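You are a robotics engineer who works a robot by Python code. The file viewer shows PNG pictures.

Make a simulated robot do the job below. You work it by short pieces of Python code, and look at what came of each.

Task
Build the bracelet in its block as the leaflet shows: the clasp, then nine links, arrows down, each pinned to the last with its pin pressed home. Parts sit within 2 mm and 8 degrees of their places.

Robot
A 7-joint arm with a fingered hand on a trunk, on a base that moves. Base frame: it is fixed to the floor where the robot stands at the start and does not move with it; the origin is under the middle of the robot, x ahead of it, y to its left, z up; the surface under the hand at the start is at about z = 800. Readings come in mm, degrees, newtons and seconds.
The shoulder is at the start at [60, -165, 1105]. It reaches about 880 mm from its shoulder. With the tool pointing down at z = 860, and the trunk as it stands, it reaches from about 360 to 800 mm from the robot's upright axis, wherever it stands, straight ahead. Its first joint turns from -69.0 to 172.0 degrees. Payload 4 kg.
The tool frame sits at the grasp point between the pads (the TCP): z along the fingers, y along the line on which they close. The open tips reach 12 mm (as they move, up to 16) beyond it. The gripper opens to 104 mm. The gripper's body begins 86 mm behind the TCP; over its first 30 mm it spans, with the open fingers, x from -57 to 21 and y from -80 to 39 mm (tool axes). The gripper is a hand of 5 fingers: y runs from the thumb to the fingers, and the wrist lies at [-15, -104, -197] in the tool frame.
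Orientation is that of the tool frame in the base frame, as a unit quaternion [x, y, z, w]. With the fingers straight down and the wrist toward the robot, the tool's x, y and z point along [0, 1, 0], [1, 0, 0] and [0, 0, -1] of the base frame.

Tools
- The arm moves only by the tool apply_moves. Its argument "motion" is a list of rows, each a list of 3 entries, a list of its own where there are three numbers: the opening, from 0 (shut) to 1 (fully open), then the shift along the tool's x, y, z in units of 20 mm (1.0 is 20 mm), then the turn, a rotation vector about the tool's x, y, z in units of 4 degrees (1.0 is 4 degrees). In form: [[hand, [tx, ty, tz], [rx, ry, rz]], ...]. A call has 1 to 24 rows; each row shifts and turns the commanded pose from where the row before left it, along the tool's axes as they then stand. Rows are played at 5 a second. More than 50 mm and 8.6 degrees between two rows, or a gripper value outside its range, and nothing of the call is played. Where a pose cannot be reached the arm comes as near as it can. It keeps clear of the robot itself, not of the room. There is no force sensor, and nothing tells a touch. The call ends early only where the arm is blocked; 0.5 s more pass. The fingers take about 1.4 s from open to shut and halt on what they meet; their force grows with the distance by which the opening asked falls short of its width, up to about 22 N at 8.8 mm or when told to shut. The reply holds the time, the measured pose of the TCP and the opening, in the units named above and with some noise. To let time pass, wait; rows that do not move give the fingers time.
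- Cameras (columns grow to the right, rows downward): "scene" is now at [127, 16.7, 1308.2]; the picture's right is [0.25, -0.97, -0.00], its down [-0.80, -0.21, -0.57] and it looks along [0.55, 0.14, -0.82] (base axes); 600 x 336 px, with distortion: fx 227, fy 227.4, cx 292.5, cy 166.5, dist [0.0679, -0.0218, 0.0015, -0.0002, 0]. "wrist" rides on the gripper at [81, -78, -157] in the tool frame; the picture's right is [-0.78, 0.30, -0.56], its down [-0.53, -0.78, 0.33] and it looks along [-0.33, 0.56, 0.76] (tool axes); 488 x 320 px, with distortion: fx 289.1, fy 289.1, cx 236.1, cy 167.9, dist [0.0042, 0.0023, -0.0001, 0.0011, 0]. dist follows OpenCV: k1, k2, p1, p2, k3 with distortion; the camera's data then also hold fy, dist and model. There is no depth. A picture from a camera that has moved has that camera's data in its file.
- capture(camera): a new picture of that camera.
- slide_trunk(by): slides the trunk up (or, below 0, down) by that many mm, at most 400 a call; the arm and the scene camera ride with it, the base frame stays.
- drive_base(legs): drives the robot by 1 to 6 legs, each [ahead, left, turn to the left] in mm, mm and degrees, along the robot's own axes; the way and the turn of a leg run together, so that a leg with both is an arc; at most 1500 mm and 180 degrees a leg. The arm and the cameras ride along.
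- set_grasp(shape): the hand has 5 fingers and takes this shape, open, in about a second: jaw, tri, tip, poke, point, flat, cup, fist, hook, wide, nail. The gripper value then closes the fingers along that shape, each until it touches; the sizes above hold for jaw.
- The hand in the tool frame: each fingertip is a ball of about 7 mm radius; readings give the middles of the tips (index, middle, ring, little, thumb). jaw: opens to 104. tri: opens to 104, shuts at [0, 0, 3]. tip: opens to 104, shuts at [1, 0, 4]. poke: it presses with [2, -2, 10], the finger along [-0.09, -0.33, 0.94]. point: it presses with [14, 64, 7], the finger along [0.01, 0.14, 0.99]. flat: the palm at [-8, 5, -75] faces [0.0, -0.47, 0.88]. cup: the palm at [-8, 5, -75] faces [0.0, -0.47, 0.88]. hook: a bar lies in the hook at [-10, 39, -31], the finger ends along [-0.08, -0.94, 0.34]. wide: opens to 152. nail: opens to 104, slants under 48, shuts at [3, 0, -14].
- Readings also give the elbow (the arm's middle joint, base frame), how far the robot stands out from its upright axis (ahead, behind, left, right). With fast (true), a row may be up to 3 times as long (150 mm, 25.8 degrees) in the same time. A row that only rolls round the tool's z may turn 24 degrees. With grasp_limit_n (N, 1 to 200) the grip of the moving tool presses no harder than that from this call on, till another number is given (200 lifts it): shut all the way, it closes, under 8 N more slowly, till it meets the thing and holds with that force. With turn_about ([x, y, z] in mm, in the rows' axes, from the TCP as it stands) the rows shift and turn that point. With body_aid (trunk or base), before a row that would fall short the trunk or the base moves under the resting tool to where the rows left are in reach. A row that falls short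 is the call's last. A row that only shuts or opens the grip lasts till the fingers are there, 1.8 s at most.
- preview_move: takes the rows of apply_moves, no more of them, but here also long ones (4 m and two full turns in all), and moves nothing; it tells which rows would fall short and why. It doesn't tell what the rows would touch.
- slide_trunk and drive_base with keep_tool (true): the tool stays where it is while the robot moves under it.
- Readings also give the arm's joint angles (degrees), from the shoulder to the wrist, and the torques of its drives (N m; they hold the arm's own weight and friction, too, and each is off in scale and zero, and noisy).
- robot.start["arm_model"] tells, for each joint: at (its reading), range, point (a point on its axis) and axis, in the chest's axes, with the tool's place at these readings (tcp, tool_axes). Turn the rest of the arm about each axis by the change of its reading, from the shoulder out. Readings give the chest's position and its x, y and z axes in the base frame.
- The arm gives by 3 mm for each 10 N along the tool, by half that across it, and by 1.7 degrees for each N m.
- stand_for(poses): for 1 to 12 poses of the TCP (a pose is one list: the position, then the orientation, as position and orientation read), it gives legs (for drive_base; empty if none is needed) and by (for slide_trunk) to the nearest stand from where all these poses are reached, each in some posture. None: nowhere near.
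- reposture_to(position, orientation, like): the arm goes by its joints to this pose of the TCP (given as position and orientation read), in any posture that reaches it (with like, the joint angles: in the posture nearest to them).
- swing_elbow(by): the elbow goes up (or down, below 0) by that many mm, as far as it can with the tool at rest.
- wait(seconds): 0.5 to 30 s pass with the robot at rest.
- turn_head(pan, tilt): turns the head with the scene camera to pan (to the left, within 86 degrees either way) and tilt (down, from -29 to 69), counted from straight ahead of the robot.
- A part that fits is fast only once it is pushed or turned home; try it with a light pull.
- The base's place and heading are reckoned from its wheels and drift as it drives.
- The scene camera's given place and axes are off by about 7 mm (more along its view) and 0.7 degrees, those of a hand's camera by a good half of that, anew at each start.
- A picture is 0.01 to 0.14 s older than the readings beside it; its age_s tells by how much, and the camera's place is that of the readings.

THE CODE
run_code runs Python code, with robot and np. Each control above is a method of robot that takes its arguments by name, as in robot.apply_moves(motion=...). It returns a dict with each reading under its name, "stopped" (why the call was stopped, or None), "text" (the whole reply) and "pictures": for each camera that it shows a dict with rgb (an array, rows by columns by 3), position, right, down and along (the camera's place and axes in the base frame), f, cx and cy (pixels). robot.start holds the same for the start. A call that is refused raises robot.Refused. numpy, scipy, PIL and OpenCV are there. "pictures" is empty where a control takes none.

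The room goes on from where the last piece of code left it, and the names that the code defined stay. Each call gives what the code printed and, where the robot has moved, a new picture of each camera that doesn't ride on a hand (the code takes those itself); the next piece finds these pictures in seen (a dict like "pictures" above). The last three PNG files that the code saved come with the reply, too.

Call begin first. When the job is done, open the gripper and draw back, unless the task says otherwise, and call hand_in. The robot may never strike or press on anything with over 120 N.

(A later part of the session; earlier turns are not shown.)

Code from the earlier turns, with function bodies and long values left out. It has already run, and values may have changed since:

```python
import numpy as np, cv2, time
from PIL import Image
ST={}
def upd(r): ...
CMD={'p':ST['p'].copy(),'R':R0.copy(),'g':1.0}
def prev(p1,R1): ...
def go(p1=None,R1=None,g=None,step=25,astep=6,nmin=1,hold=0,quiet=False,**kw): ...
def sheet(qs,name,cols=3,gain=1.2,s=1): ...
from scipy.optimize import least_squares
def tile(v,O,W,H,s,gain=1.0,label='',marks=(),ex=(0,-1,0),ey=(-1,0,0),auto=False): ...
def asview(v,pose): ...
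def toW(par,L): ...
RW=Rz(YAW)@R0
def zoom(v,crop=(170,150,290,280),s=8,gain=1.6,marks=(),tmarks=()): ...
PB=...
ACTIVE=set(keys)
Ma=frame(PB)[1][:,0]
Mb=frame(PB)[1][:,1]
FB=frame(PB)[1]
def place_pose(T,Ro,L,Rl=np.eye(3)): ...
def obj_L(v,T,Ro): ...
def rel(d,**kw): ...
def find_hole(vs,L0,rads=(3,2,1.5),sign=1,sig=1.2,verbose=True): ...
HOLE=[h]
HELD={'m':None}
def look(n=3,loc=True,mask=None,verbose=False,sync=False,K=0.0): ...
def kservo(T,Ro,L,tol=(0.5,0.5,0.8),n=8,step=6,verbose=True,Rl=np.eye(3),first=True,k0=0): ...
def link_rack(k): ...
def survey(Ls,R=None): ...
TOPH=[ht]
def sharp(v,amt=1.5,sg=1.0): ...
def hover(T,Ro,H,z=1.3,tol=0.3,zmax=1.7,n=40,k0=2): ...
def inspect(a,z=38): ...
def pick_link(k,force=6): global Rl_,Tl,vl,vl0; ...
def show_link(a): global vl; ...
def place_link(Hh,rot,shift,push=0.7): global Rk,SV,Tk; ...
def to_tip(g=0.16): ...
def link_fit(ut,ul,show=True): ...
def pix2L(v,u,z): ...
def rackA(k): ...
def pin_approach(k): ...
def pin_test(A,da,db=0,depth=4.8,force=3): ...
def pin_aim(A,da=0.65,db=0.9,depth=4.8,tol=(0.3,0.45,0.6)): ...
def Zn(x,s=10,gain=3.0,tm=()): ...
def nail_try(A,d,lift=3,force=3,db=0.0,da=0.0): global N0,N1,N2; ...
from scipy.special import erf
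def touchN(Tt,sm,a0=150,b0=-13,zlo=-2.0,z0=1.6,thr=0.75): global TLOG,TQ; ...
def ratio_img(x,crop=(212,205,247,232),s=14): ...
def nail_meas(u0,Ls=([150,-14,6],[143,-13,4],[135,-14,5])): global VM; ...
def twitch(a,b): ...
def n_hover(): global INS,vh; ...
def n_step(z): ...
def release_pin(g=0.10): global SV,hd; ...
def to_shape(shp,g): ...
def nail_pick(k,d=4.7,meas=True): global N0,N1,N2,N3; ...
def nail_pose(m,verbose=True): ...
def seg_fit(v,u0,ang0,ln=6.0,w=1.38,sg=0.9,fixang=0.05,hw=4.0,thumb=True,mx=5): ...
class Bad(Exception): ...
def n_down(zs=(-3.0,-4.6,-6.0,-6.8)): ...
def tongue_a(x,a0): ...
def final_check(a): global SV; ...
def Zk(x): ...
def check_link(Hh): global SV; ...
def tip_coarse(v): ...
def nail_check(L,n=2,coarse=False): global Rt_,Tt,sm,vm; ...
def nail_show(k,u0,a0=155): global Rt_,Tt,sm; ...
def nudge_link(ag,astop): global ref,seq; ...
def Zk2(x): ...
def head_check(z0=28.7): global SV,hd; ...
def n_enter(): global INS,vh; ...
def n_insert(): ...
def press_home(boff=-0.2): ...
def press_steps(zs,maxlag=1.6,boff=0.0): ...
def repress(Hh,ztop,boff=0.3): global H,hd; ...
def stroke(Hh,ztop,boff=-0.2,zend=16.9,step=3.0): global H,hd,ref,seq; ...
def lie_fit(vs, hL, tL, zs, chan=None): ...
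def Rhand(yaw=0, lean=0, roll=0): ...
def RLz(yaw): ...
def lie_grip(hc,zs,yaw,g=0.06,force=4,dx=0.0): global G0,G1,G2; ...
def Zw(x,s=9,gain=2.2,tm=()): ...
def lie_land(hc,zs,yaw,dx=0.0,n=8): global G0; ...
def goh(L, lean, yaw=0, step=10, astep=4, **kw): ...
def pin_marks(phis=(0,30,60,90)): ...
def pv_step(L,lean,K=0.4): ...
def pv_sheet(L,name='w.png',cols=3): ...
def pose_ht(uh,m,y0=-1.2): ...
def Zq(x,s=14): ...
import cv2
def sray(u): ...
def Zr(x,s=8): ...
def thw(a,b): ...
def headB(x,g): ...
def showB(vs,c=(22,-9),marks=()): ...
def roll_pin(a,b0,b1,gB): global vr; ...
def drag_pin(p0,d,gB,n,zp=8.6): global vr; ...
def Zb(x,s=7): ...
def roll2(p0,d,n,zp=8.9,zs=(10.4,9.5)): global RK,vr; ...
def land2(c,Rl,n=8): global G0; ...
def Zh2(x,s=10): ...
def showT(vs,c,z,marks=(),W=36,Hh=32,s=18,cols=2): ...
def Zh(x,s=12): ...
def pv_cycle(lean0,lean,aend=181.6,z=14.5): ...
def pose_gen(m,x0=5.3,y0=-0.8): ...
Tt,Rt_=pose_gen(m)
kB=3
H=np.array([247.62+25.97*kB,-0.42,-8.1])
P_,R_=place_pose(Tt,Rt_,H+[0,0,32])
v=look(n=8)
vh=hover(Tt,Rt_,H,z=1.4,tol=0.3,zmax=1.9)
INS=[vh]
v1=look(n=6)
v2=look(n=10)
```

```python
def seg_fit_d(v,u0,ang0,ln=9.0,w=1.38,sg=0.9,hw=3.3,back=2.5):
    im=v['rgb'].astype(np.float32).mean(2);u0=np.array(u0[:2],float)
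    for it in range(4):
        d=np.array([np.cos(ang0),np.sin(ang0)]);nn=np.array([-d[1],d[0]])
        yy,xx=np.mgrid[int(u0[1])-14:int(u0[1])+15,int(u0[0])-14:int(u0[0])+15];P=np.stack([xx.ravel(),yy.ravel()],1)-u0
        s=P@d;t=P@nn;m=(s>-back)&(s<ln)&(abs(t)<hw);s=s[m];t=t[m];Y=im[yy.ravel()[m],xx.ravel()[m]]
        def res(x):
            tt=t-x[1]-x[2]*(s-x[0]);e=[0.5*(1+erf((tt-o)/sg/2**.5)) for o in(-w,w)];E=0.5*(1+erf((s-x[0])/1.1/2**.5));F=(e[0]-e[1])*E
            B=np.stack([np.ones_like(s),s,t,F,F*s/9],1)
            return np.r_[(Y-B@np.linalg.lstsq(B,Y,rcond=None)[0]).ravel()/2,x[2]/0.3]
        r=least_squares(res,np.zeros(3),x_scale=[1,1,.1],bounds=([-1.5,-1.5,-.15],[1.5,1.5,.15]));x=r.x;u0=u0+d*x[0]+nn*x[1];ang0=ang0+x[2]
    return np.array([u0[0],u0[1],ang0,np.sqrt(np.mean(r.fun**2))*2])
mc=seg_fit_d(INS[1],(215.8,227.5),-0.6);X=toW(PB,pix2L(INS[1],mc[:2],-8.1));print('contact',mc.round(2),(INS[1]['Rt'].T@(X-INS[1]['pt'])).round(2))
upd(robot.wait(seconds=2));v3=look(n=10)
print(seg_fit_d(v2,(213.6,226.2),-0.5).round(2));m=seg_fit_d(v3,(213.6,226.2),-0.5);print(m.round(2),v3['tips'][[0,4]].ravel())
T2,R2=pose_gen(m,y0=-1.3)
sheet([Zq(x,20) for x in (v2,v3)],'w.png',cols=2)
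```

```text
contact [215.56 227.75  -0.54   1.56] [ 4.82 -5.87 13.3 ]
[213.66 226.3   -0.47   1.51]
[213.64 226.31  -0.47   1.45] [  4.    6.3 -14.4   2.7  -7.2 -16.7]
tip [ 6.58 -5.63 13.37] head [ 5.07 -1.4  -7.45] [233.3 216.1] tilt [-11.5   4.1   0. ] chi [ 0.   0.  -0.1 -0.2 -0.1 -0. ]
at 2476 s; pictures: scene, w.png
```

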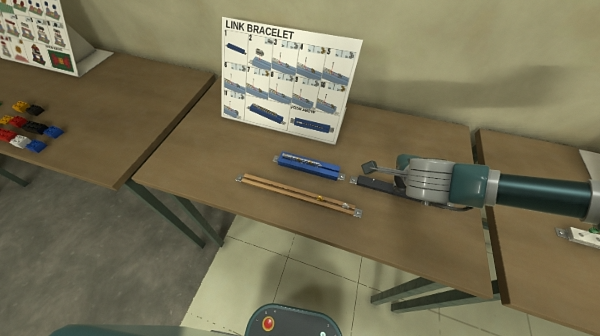

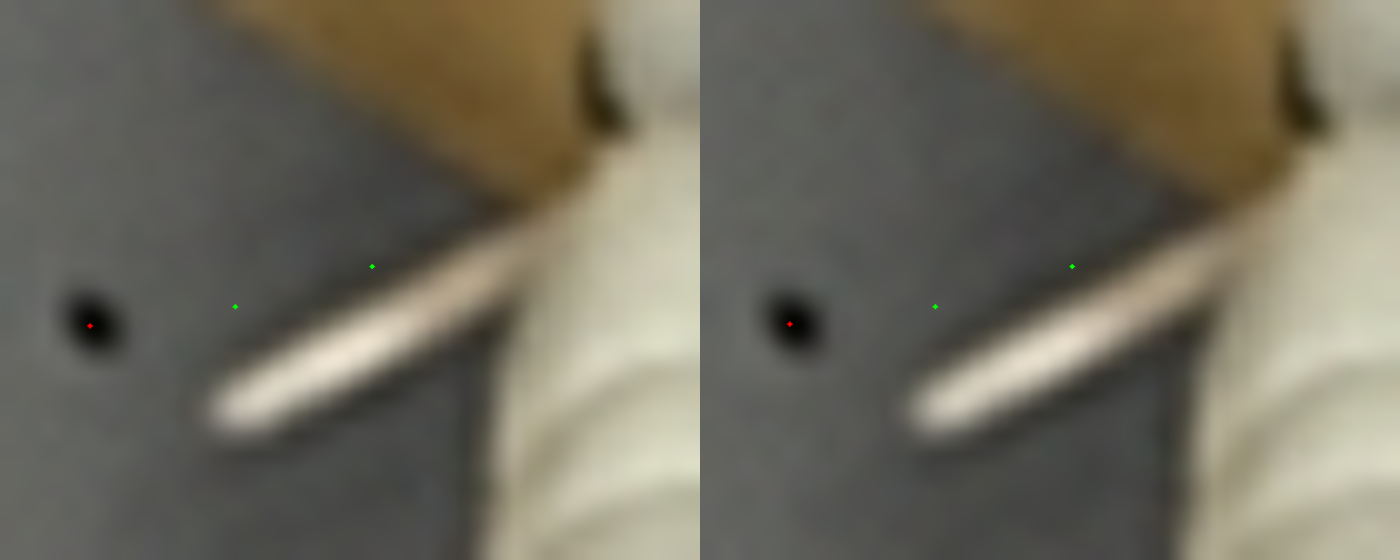

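```python
Tt,Rt_=T2,R2
P_,R_=place_pose(Tt,Rt_,H+[0,0,10]);go(P_,R_,step=4,astep=2,quiet=True)
v=kservo(Tt,Rt_,H+[0,0,7],tol=(1,1,1),n=3,step=4);v=look(n=10)
m=seg_fit_d(v,m[:2],m[2]);print(m.round(2));Tt,Rt_=pose_gen(m,y0=-1.3)
def soft_enter(z1=-0.3,tol=0.45,n=5):
    global vh,INS
    for i in range(n):
        vh=hover(Tt,Rt_,H,z=1.2,tol=0.35,zmax=1.7);INS=[vh];e0=obj_L(vh,Tt,Rt_)[0]-H
        go(CMD['p']+np.array([0,0,z1-e0[2]]),step=10,quiet=True);v=look(n=6);INS.append(v);e=obj_L(v,Tt,Rt_)[0]-H;tw=twitch(vh,v)
        print('from',e0.round(2),'to',e.round(2),'tw',tw.round(2),v['tq'][:3])
        if np.hypot(e[0],e[1])<tol: return True
        if e[2]<0.1: return False
    return False
print(soft_enter())
sheet([Zq(x,20) for x in INS],'w.png',cols=2)
```

```text
servo [[0.54, -0.77, 0.14]] rot [-1.9 -0.3 -0.1] sd [0.11 0.09 0.15]
[213.55 225.65  -0.47   1.27]
tip [ 6.79 -5.21 13.43] head [ 5.38 -1.26 -7.45] [233.  215.7] tilt [-10.7   3.8   0. ] chi [0.  0.  0.  0.1 0.  0. ]
 hover 16 [[0.82, 0.35, 0.92], [-0.02, -0.45, 0.63], [0.09, -0.09, 0.44]] mean [0.05 0.25 1.51] sd [0.53 0.61 0.69]
from [ 0.09 -0.03  0.44] to [0.8  1.02 0.08] tw [-0.02  0.    0.05 -0.03] [14.83, -1.77, 5.46]
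False
at 2503 s; pictures: scene, w.png
```

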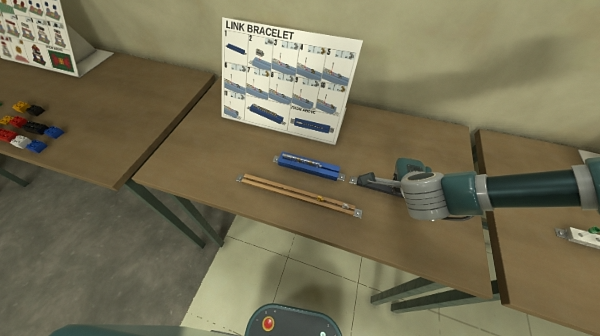

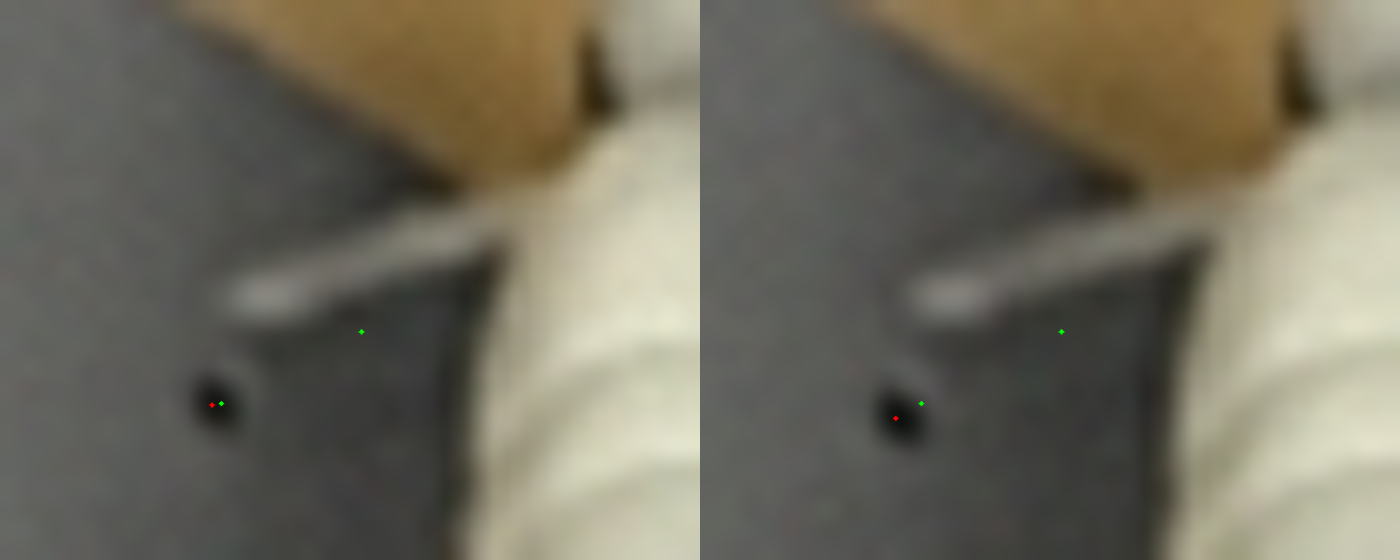

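```python
rel([0,0,6],step=2);v=look(n=10);m=seg_fit_d(v,(214.3,220.6),-0.28);print(m.round(2),v['tips'][[0,4]].ravel());Tt,Rt_=pose_gen(m)
rel([0,0,24],step=6)
ACTIVE.add(('rh',3));kB=0;H=np.array([247.62+25.97*kB,-0.42,-8.1]);ACTIVE.discard(('rh',kB))
P_,R_=place_pose(Tt,Rt_,H+[0,0,30]);go(P_,R_,step=10,astep=2,quiet=True)
v=kservo(Tt,Rt_,H+[0,0,14],tol=(1,1,1),n=3,step=5);v=kservo(Tt,Rt_,H+[1.0,0,7],tol=(1,1,1),n=3,step=4,first=False);vm=look(n=10)
m=seg_fit_d(vm,m[:2],m[2]);print(m.round(2),vm['tips'][[0,4]].ravel(),ST['r']['joint angles']);Tt,Rt_=pose_gen(m)
sheet([Zq(vm,20)],'w.png',cols=1)
```

```text
[213.85 221.09  -0.36   1.22] [  4.    6.3 -14.4   2.5  -7.  -14.9]
tip [ 7.69 -1.96 13.73] head [ 5.99 -0.44 -7.45] [232.7 214.2] tilt [-4.1  4.6  0. ] chi [-0.   0.   0.4  0.6  0.4  0. ]
 servo [[0.99, -0.36, -1.34], [-0.43, 0.14, -0.34]] rot [-0.5  0.1 -0.2] sd [0.06 0.07 0.13]
 servo [[-0.07, 0.56, -0.31]] rot [-0.4  0.1 -0.3] sd [0.06 0.06 0.12]
[213.71 220.64  -0.29   0.91] [  4.    6.3 -14.4   2.5  -7.  -14.9] [95.7, 43.5, -127.3, 121.1, -148.7, 70.7, -72.6]
tip [ 7.95 -1.73 13.68] head [ 5.46 -0.71 -7.45] [233.2 214.9] tilt [-2.8  6.7  0. ] chi [-0.  -0.   0.1  0.1  0.1 -0. ]
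at 2513 s; pictures: scene, w.png
```

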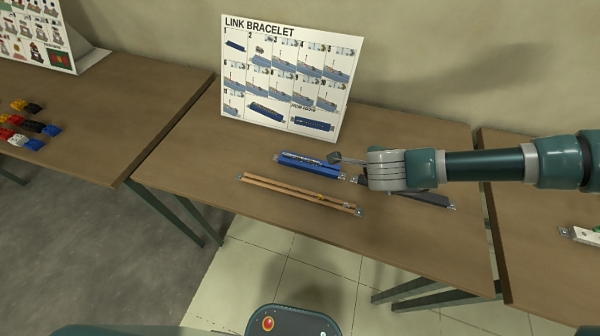

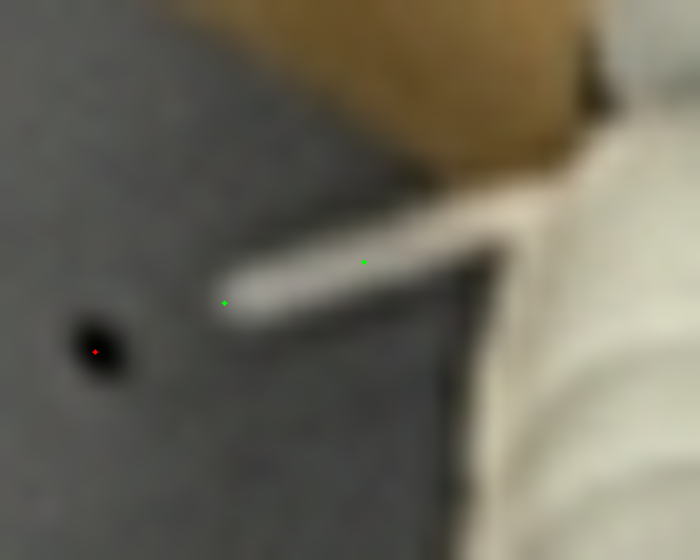

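```python
mm_=m.copy();mm_[:2]+=0.35*np.array([np.cos(m[2]),np.sin(m[2])]);Tt,Rt_=pose_gen(mm_)
def shaft_off(v,m):
    im=cv2.GaussianBlur(v['rgb'].astype(np.float32).mean(2),(0,0),0.6);d=np.array([np.cos(m[2]),np.sin(m[2])]);nn=np.array([-d[1],d[0]])
    ts=np.arange(-6,6.01,0.1);P=m[:2]+np.arange(3.5,7.6,1)[:,None,None]*d+ts[None,:,None]*nn
    pr=cv2.remap(im,P[...,0].astype(np.float32),P[...,1].astype(np.float32),cv2.INTER_CUBIC).mean(0);k=pr.argmax();w=np.clip(pr-(pr.max()+np.median(pr))/2,0,None)*(abs(ts-ts[k])<2.2);return (w*ts).sum()/w.sum()
s0=shaft_off(vm,m);print(s0)
P_,R_=place_pose(Tt,Rt_,H+[0,0,5]);go(P_,R_,step=3,astep=2,quiet=True);look(n=3,K=0.4)
vh=hover(Tt,Rt_,H,z=1.5,tol=0.3,zmax=2.0);INS=[vh];e0=obj_L(vh,Tt,Rt_)[0]-H;print(e0.round(2),shaft_off(vh,m)-s0)
if abs(shaft_off(vh,m)-s0)<0.45: n_step(-0.5)
sheet([Zq(x,20) for x in INS],'w.png',cols=2)
```

```text
tip [ 7.71 -1.52 13.71] head [ 5.46 -0.71 -7.45] [233.2 214.9] tilt [-2.2  6.1  0. ] chi [ 0.  -0.   0.1  0.1  0.1 -0. ]
-0.030382089608725342
 hover 11 [[-0.62, 0.44, 1.45], [-0.32, -0.33, 0.88], [-0.24, -0.1, 1.5]] mean [-0.34 -0.26  1.34] sd [0.28 0.47 0.45]
[-0.18 -0.07  1.47] 0.055153466070634705
-0.5 [-0.02 -0.31 -1.38] twitch [ 0.19  0.09 -0.01  0.03] [17.8, -0.5, 6.75]
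at 2530 s; pictures: scene, w.png
```

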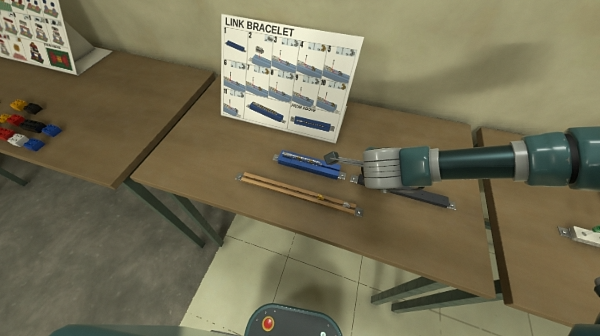

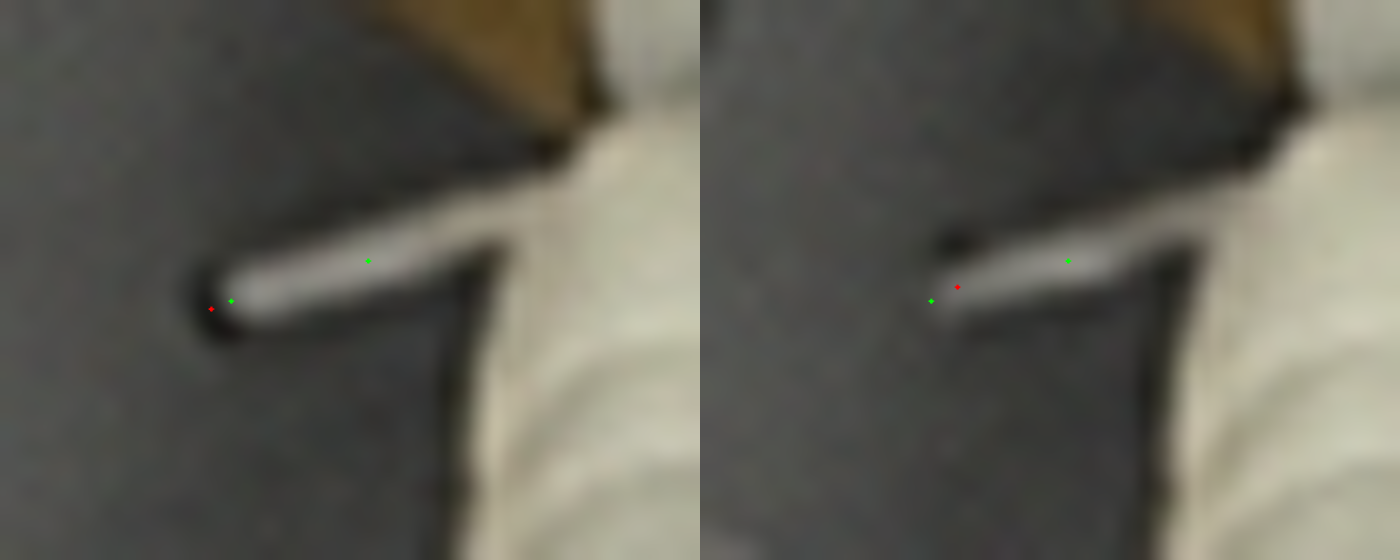

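```python
zz=n_down((-2.6,-4.2,-5.6));print(zz)
sheet([Zq(x,12) for x in INS[1:]],'w.png',cols=4)
```

```text
-2.6 [-0.11  0.07 -3.4 ] twitch [ 0.29  0.15 -0.07  0.07] [17.08, -0.12, 7.03]
-4.2 [-0.15  0.74 -4.8 ] twitch [ 0.32  0.13 -0.07  0.07] [16.99, -0.57, 6.83]
-5.6 [-0.06  0.29 -5.68] twitch [0.36 0.17 0.02 0.06] [16.91, -0.47, 6.87]
-5.676005217686361
at 2533 s; pictures: scene, w.png
```

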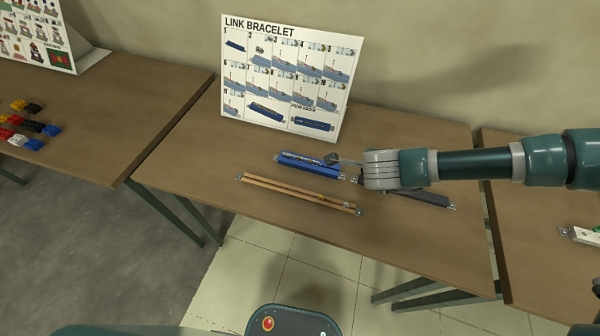

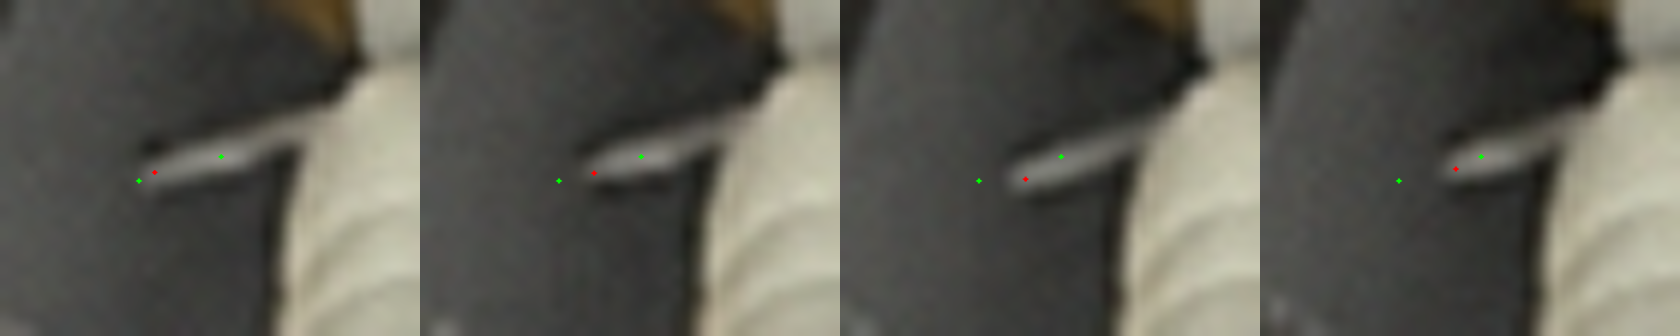

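```python
go(g=0.12,hold=2,quiet=True);HELD['m']=None
rel([0,0,10],step=3);vb=look(n=4);rel([0,0,18],step=5)
SP=survey([(300,-25,42),(330,20,42)])
sheet([zoom(sharp(vb,1),crop=(180,195,260,255),s=7,gain=2.8,marks=[toW(PB,H),toW(PB,rackA(0))])]+[tile(asview(v,v['pose']),toW(PB,[262,0,6.25]),56,42,10,ex=Ma,ey=-Mb,auto=True,marks=[toW(PB,rackA(0)),toW(PB,rackA(1))]) for v in SP],'w.png',cols=3)
print(HOLE,TOPH)
```

```text
[array([36.17830147, -0.12143135,  7.74594731]), array([48.04881906, -0.25499991,  7.64853398]), array([59.95792907, -0.00117283,  7.54944116]), array([71.67469251, -0.31592619,  7.44779283]), array([83.49961666, -0.3260174 ,  7.65648534]), array([95.39427068, -0.20941281,  7.50545643]), array([107.70965339,  -0.30415526,   7.55432166]), array([120.08419492,  -0.17972274,   7.395549  ])] [array([36.03276855, -0.33461965, 13.99255412]), array([47.85261271, -0.18164577, 13.97581256]), array([59.57475083,  0.05015947, 14.02131128]), array([71.44252147, -0.31676922, 14.10514334]), array([83.35955859,  0.03969823, 14.18677581]), array([95.68448563, -0.06039675, 14.2102435 ]), array([107.7798869 ,  -0.15194859,  14.240298  ])]
at 2540 s; pictures: scene, w.png
```

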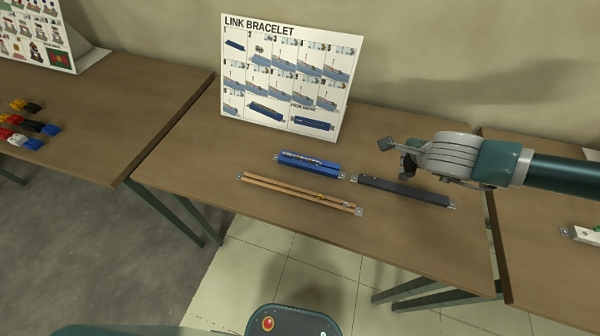

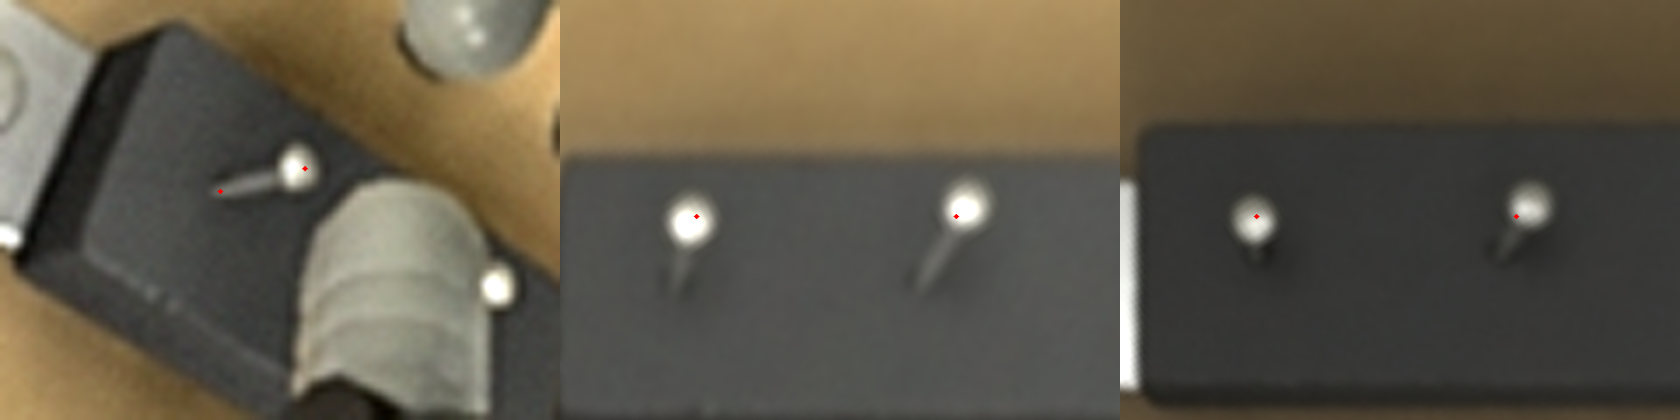

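```python
A6=link_rack(6);A8=link_rack(8);print(A6,A8)
Mz=FB[:,2]
rel([0,0,20],step=10)
LV=survey([(A8[0]+40,A8[1]-45,25),(A6[0]+45,A6[1]-45,25),(150,-50,35)])
ims=[tile(asview(LV[0],LV[0]['pose']),toW(PB,A8+[6,-3,-8]),36,28,16,ex=Ma,ey=-Mz,auto=True,label='k8'),
tile(asview(LV[1],LV[1]['pose']),toW(PB,A6+[6,-3,-8]),36,28,16,ex=Ma,ey=-Mz,auto=True,label='k6'),
tile(asview(LV[2],LV[2]['pose']),toW(PB,[106,-3,6]),36,28,16,ex=Ma,ey=-Mz,auto=True,label='placed')]
sheet(ims,'w.png',cols=3)
```

```text
[ 140.68 -100.3     5.1 ] [ 210.68 -100.3     5.1 ]
at 2547 s; pictures: scene, w.png
```

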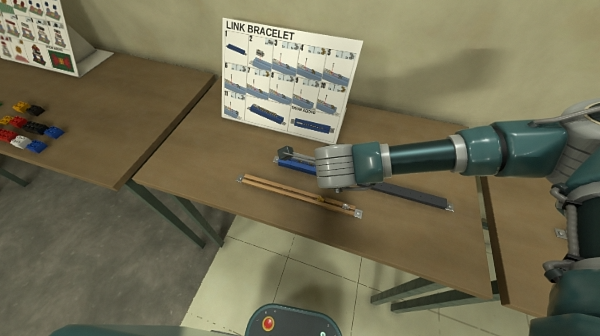

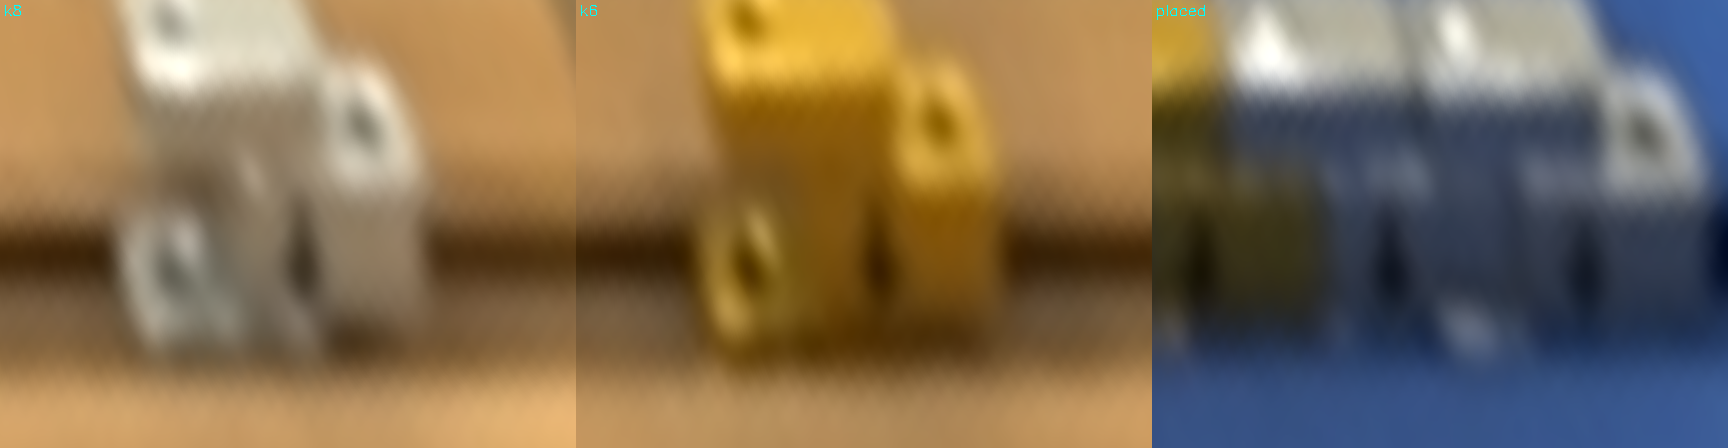

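```python
go(toW(PB,[200,-100,70]),RW,quiet=True,step=15)
R=Rhand(0,0,35);LV2=[]
for A in (A8,A6):
    P=toW(PB,A+[55,-5,32]);t=prev(P,R).split('\n')[0];print(t[:200])
    if t.startswith('every'):
        go(P,R,step=12,astep=4,quiet=True);LV2.append(look(n=12,K=0.5))
ims=[tile(asview(v,v['pose']),toW(PB,A+[6,-3,-8]),32,28,20,ex=Ma,ey=-Mz,auto=True,label=l) for v,A,l in zip(LV2,(A8,A6),('k8','k6'))]
if ims: sheet(ims,'w.png',cols=2)
```

```text
would fall short: row 6, 7, 8, 9, 10 (row 6: joint 3, 4, 5 at its end (1 is at the shoulder); short by 8.0 mm and 4.0 degrees; another posture of the arm reaches the last pose; with body_aid the robot
would fall short: row 9 (row 9: joint 3, 5 at its end (1 is at the shoulder); short by 4.0 mm and 3.0 degrees; another posture of the arm reaches the last pose; with body_aid the robot looks for a pla
at 2549 s; pictures: scene
```

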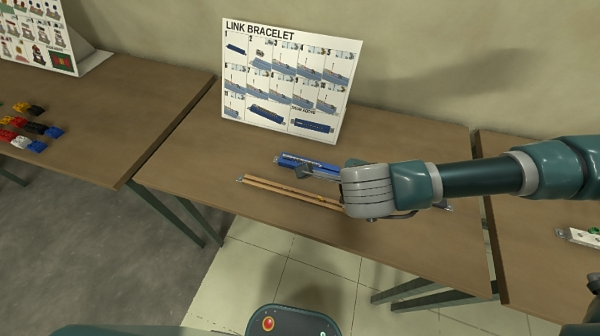

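```python
SV=inspect(112);hg=find_hole(SV,[120.1,-0.2,7.6]);print(hg,HOLE[-1])
if np.linalg.norm(hg[:2]-HOLE[-1][:2])<1.5:
    HOLE[-1]=hg;to_tip();pick_link(6);show_link(HOLE[-1][0]+20)
```

```text
hole [120.08  -0.19   7.52] [0.09, 0.2, 0.13, 0.15]
[120.08204975  -0.18888623   7.5235565 ] [120.08419492  -0.17972274   7.395549  ]
[[-0.3, 14.4, 4.1], [-8.3, -3.6, -47.5], [-25.0, -7.0, -54.8], [-38.0, -8.5, -62.4], [0.5, -15.7, 3.2]]
 servo [[-0.27, -0.36, 1.79], [-0.2, -0.6, 0.71]] rot [-0.3 -0.2 -0.2] sd [0.09 0.07 0.14]
 servo [[-0.11, -0.87, 0.22], [-0.33, -0.21, -0.1]] rot [-0.2 -0.  -0.1] sd [0.08 0.07 0.11]
[ 1.2  6.9  4.  -0.2 -8.8  3. ] 2.7
at 2576 s; pictures: scene, w.png
```

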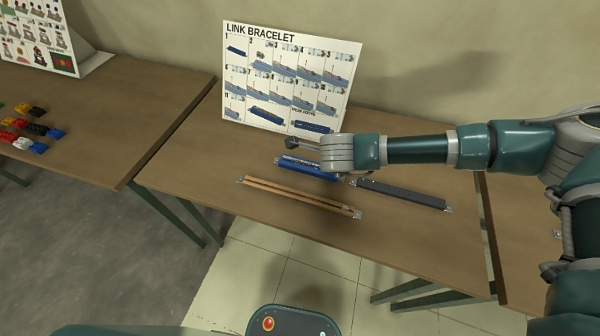

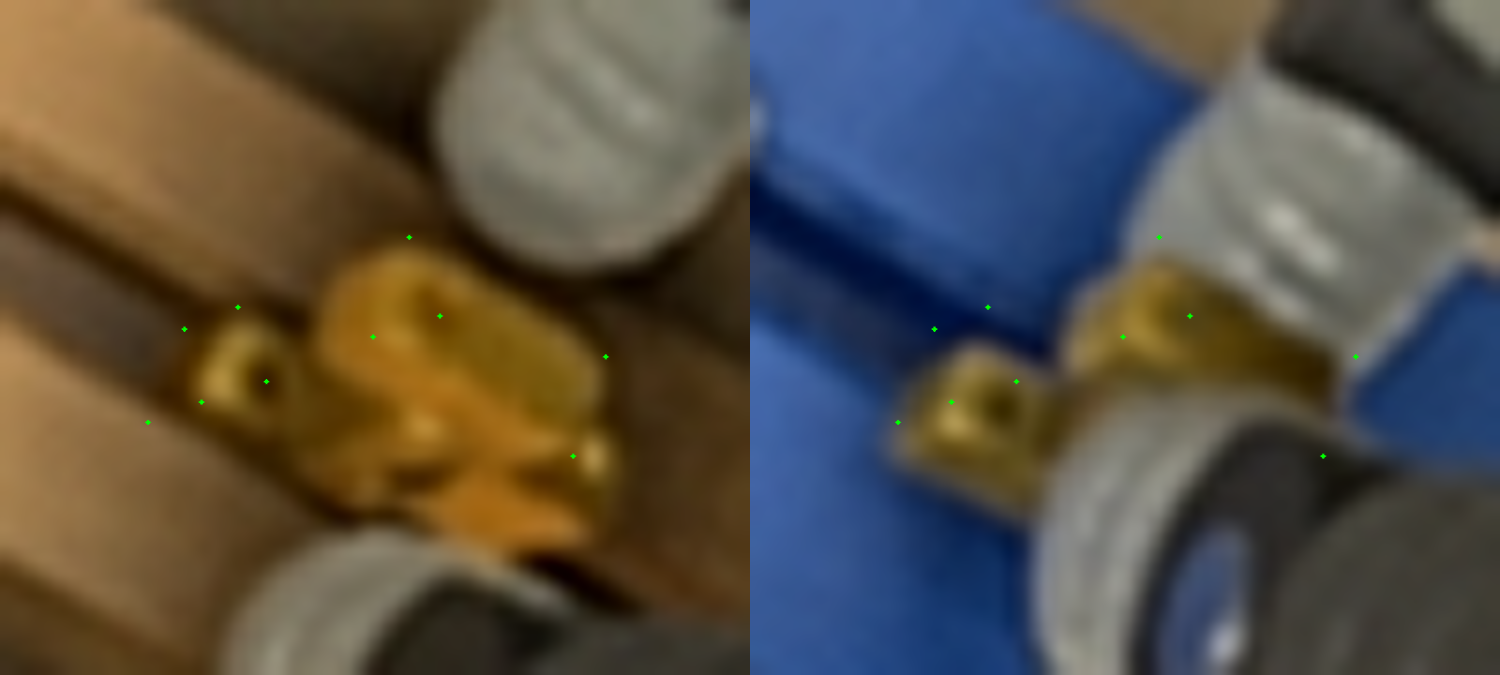

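```python
rot,shift=link_fit((1181,324),(999,407),show=False)
ok=place_link(HOLE[-1],rot,shift,push=0.9);print(ok)
if ok: ht,hg=check_link(HOLE[-1])
```

```text
shift [-0.24 -0.52 -0.07] rot [-3.8  0.3  4.6] chi [ 0.  -0.1  0.3  0.1 -0.5 -0.5 -0.3  0.1  0.2  0. ]
 servo [[-0.65, 0.86, 0.76], [-0.01, 0.21, -0.32]] rot [-0.2 -0.1  0.1] sd [0.05 0.05 0.13]
[129.83   0.35  16.79] [127.75  -0.51  13.47] [124.08  -0.21  13.79] [121.73  -0.14  13.  ] [120.12   0.74  14.01] [118.95   0.05  13.49]
True
hole [119.03  -0.25  14.15] [0.18, 0.1, 0.14, 0.1]
hole [130.96   0.     7.44] [0.03, 0.1, 0.01, 0.11]
offset to previous tongue [-1.05 -0.06  6.63]
at 2596 s; pictures: scene, w2.png, w.png
```

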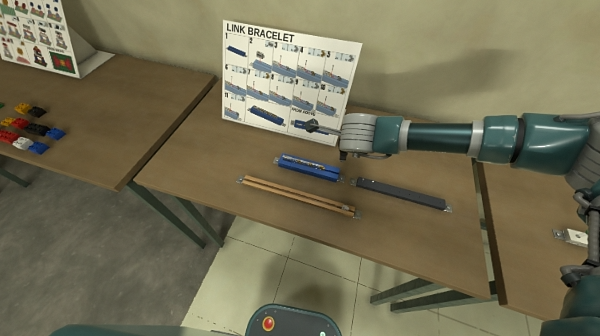

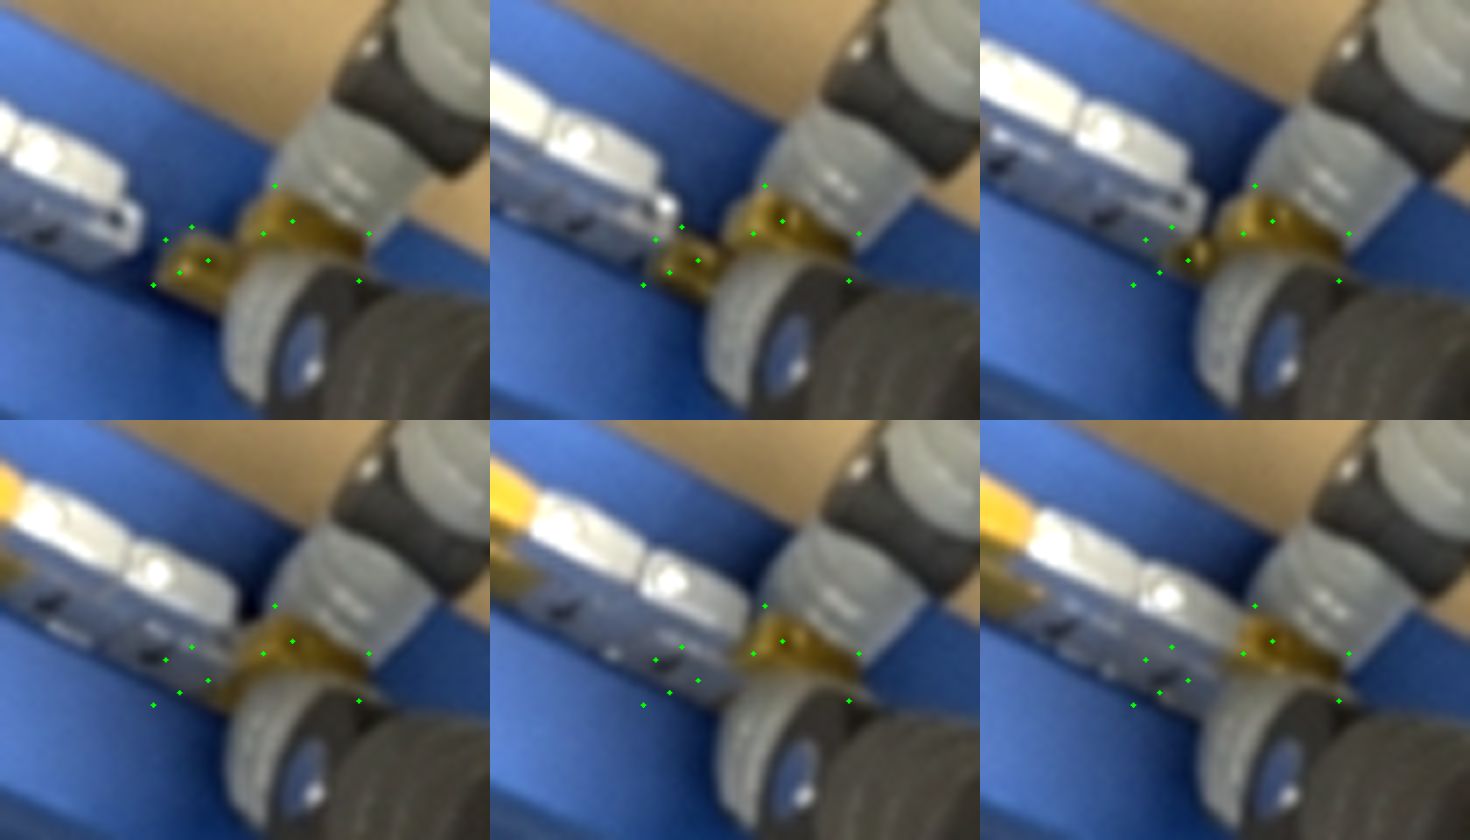

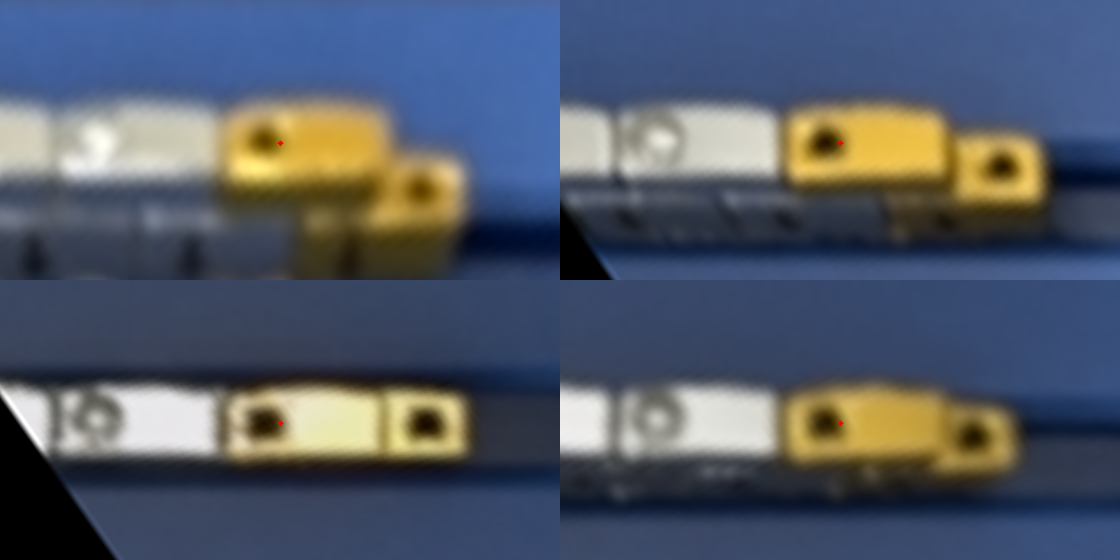

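```python
TOPH.append(ht);HOLE.append(hg)
to_shape('nail',0.11);nail_pick(0)
```

```text
[  3.   12.8 -12.9   3.3 -13.9 -15.2]
 servo [[0.13, -0.3, -0.06]] rot [-0.3  0.1 -0.2] sd [0.06 0.07 0.16]
 servo [[0.8, 0.58, 0.93]] rot [-0.3 -0.1 -0.2] sd [0.06 0.09 0.22]
hand [-0.75 -0.43  5.11] head [-0.51 -0.61] [0.06 0.1  0.22]
 closed [-0.05  0.54  0.42] [  4.4   5.6 -14.2   2.8  -8.2 -16.2] 0.0
 lifted [ 0.06 -0.75  4.45] [  4.1   5.8 -12.9   2.8  -8.2 -16.2] 0.0
 lifted [-0.32 -1.48 12.65] [  5.    4.6 -13.8   2.8  -8.2 -16.2] 0.0
at 2619 s; pictures: scene, w2.png
```

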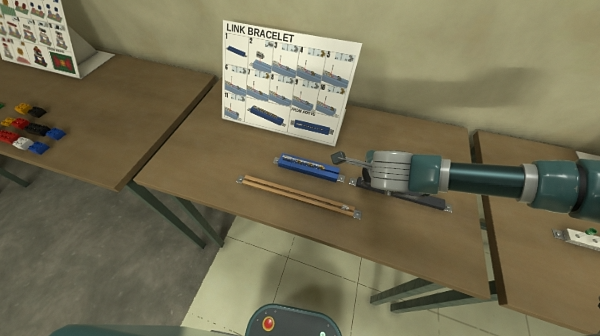

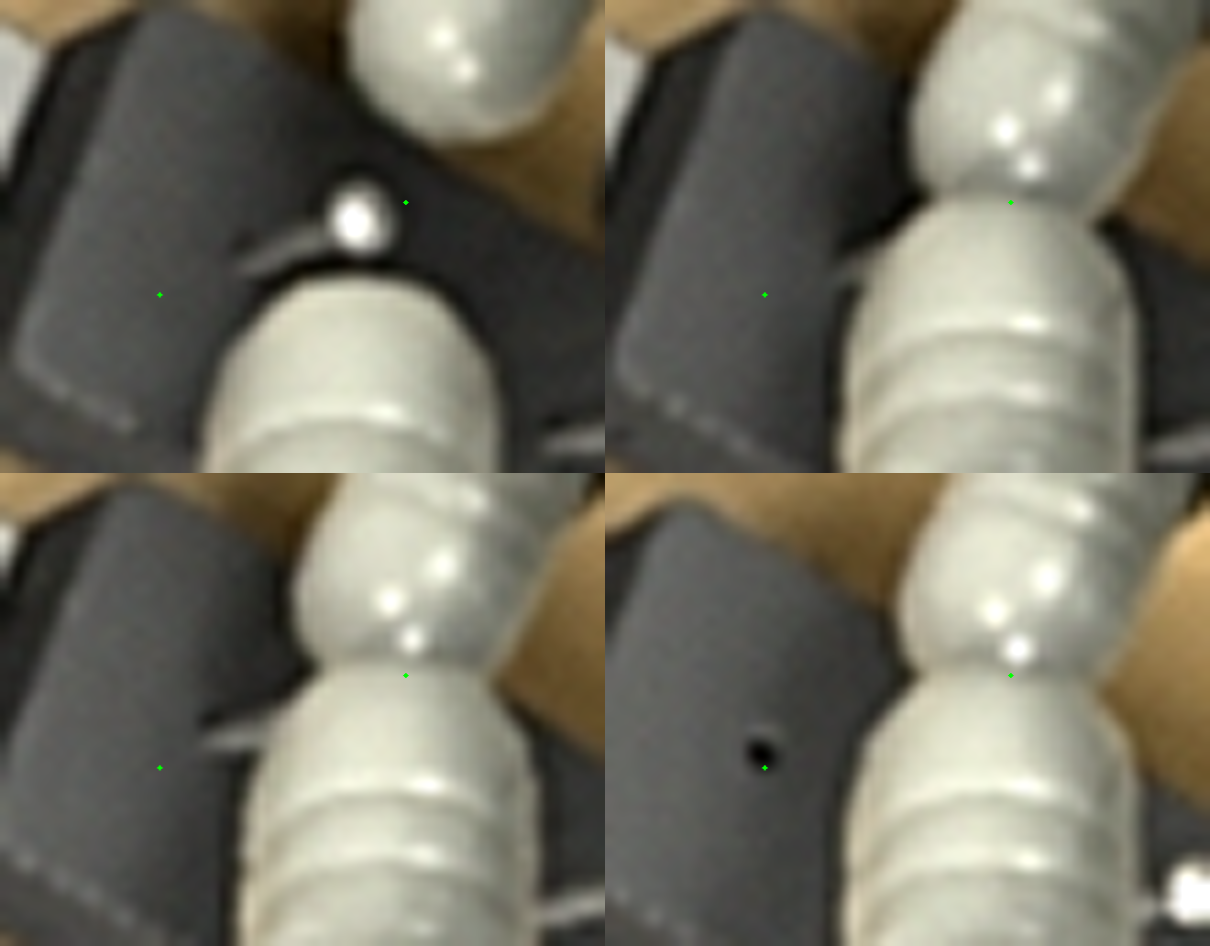

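```python
v=look(n=10)
Image.fromarray(zoom(sharp(v,1),crop=(100,110,360,320),s=5,gain=2.4)).save('w.png')
sc=robot.capture(camera='scene')['pictures']['scene']
Image.fromarray(cv2.resize(np.ascontiguousarray(sc['rgb'][150:230,320:460]),None,fx=8,fy=8,interpolation=cv2.INTER_CUBIC)).save('w2.png')
```

```text
at 2620 s; pictures: scene, w.png, w2.png
```

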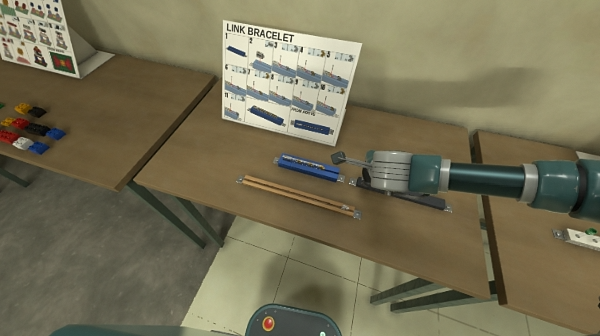

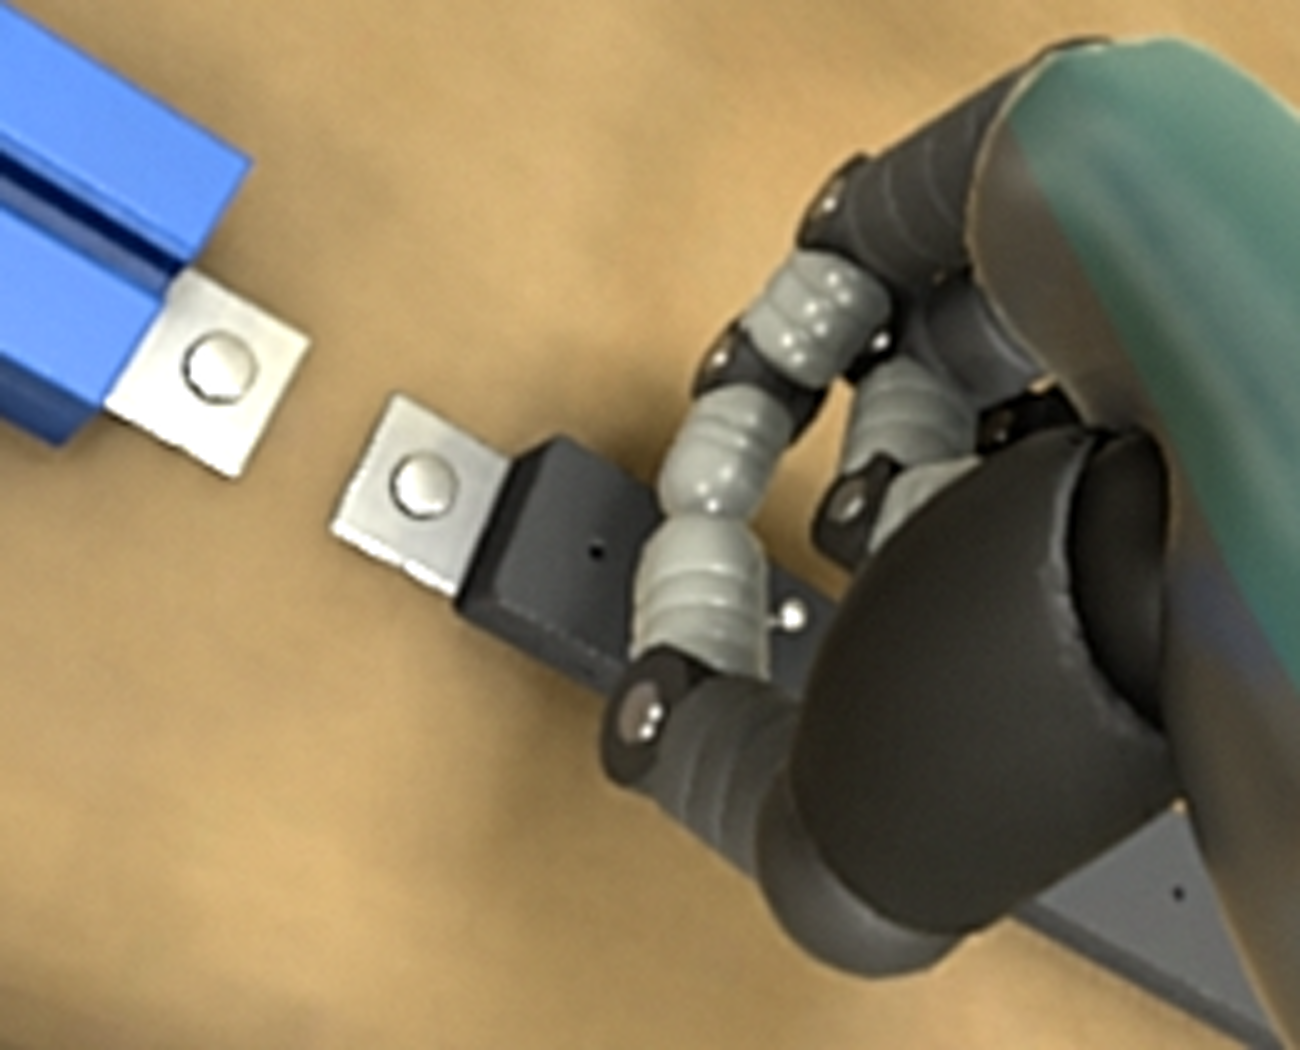

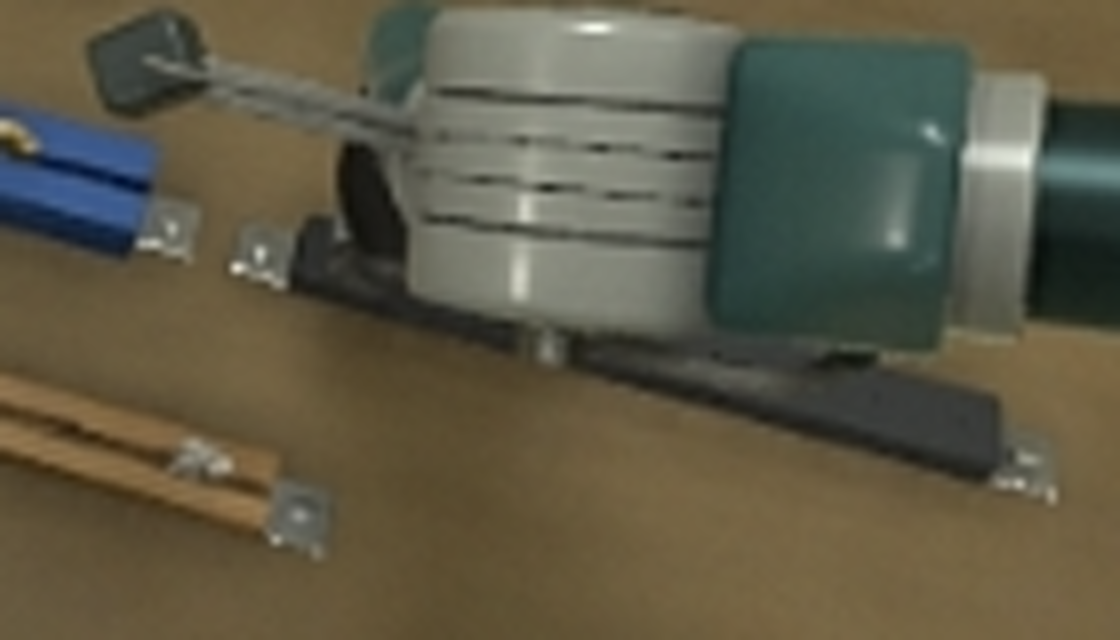

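```python
rel([0,0,12],step=3);va=look(n=6)
rel([10,32,0],step=5);vb=look(n=8)
sheet([zoom(sharp(x,1),crop=(160,160,300,320),s=6,gain=2.4) for x in (va,vb)],'w.png',cols=2);print(vb['tips'][[0,4]].ravel())
```

```text
[  4.8   4.6 -14.3   2.8  -8.2 -16.2]
at 2624 s; pictures: scene, w.png
```

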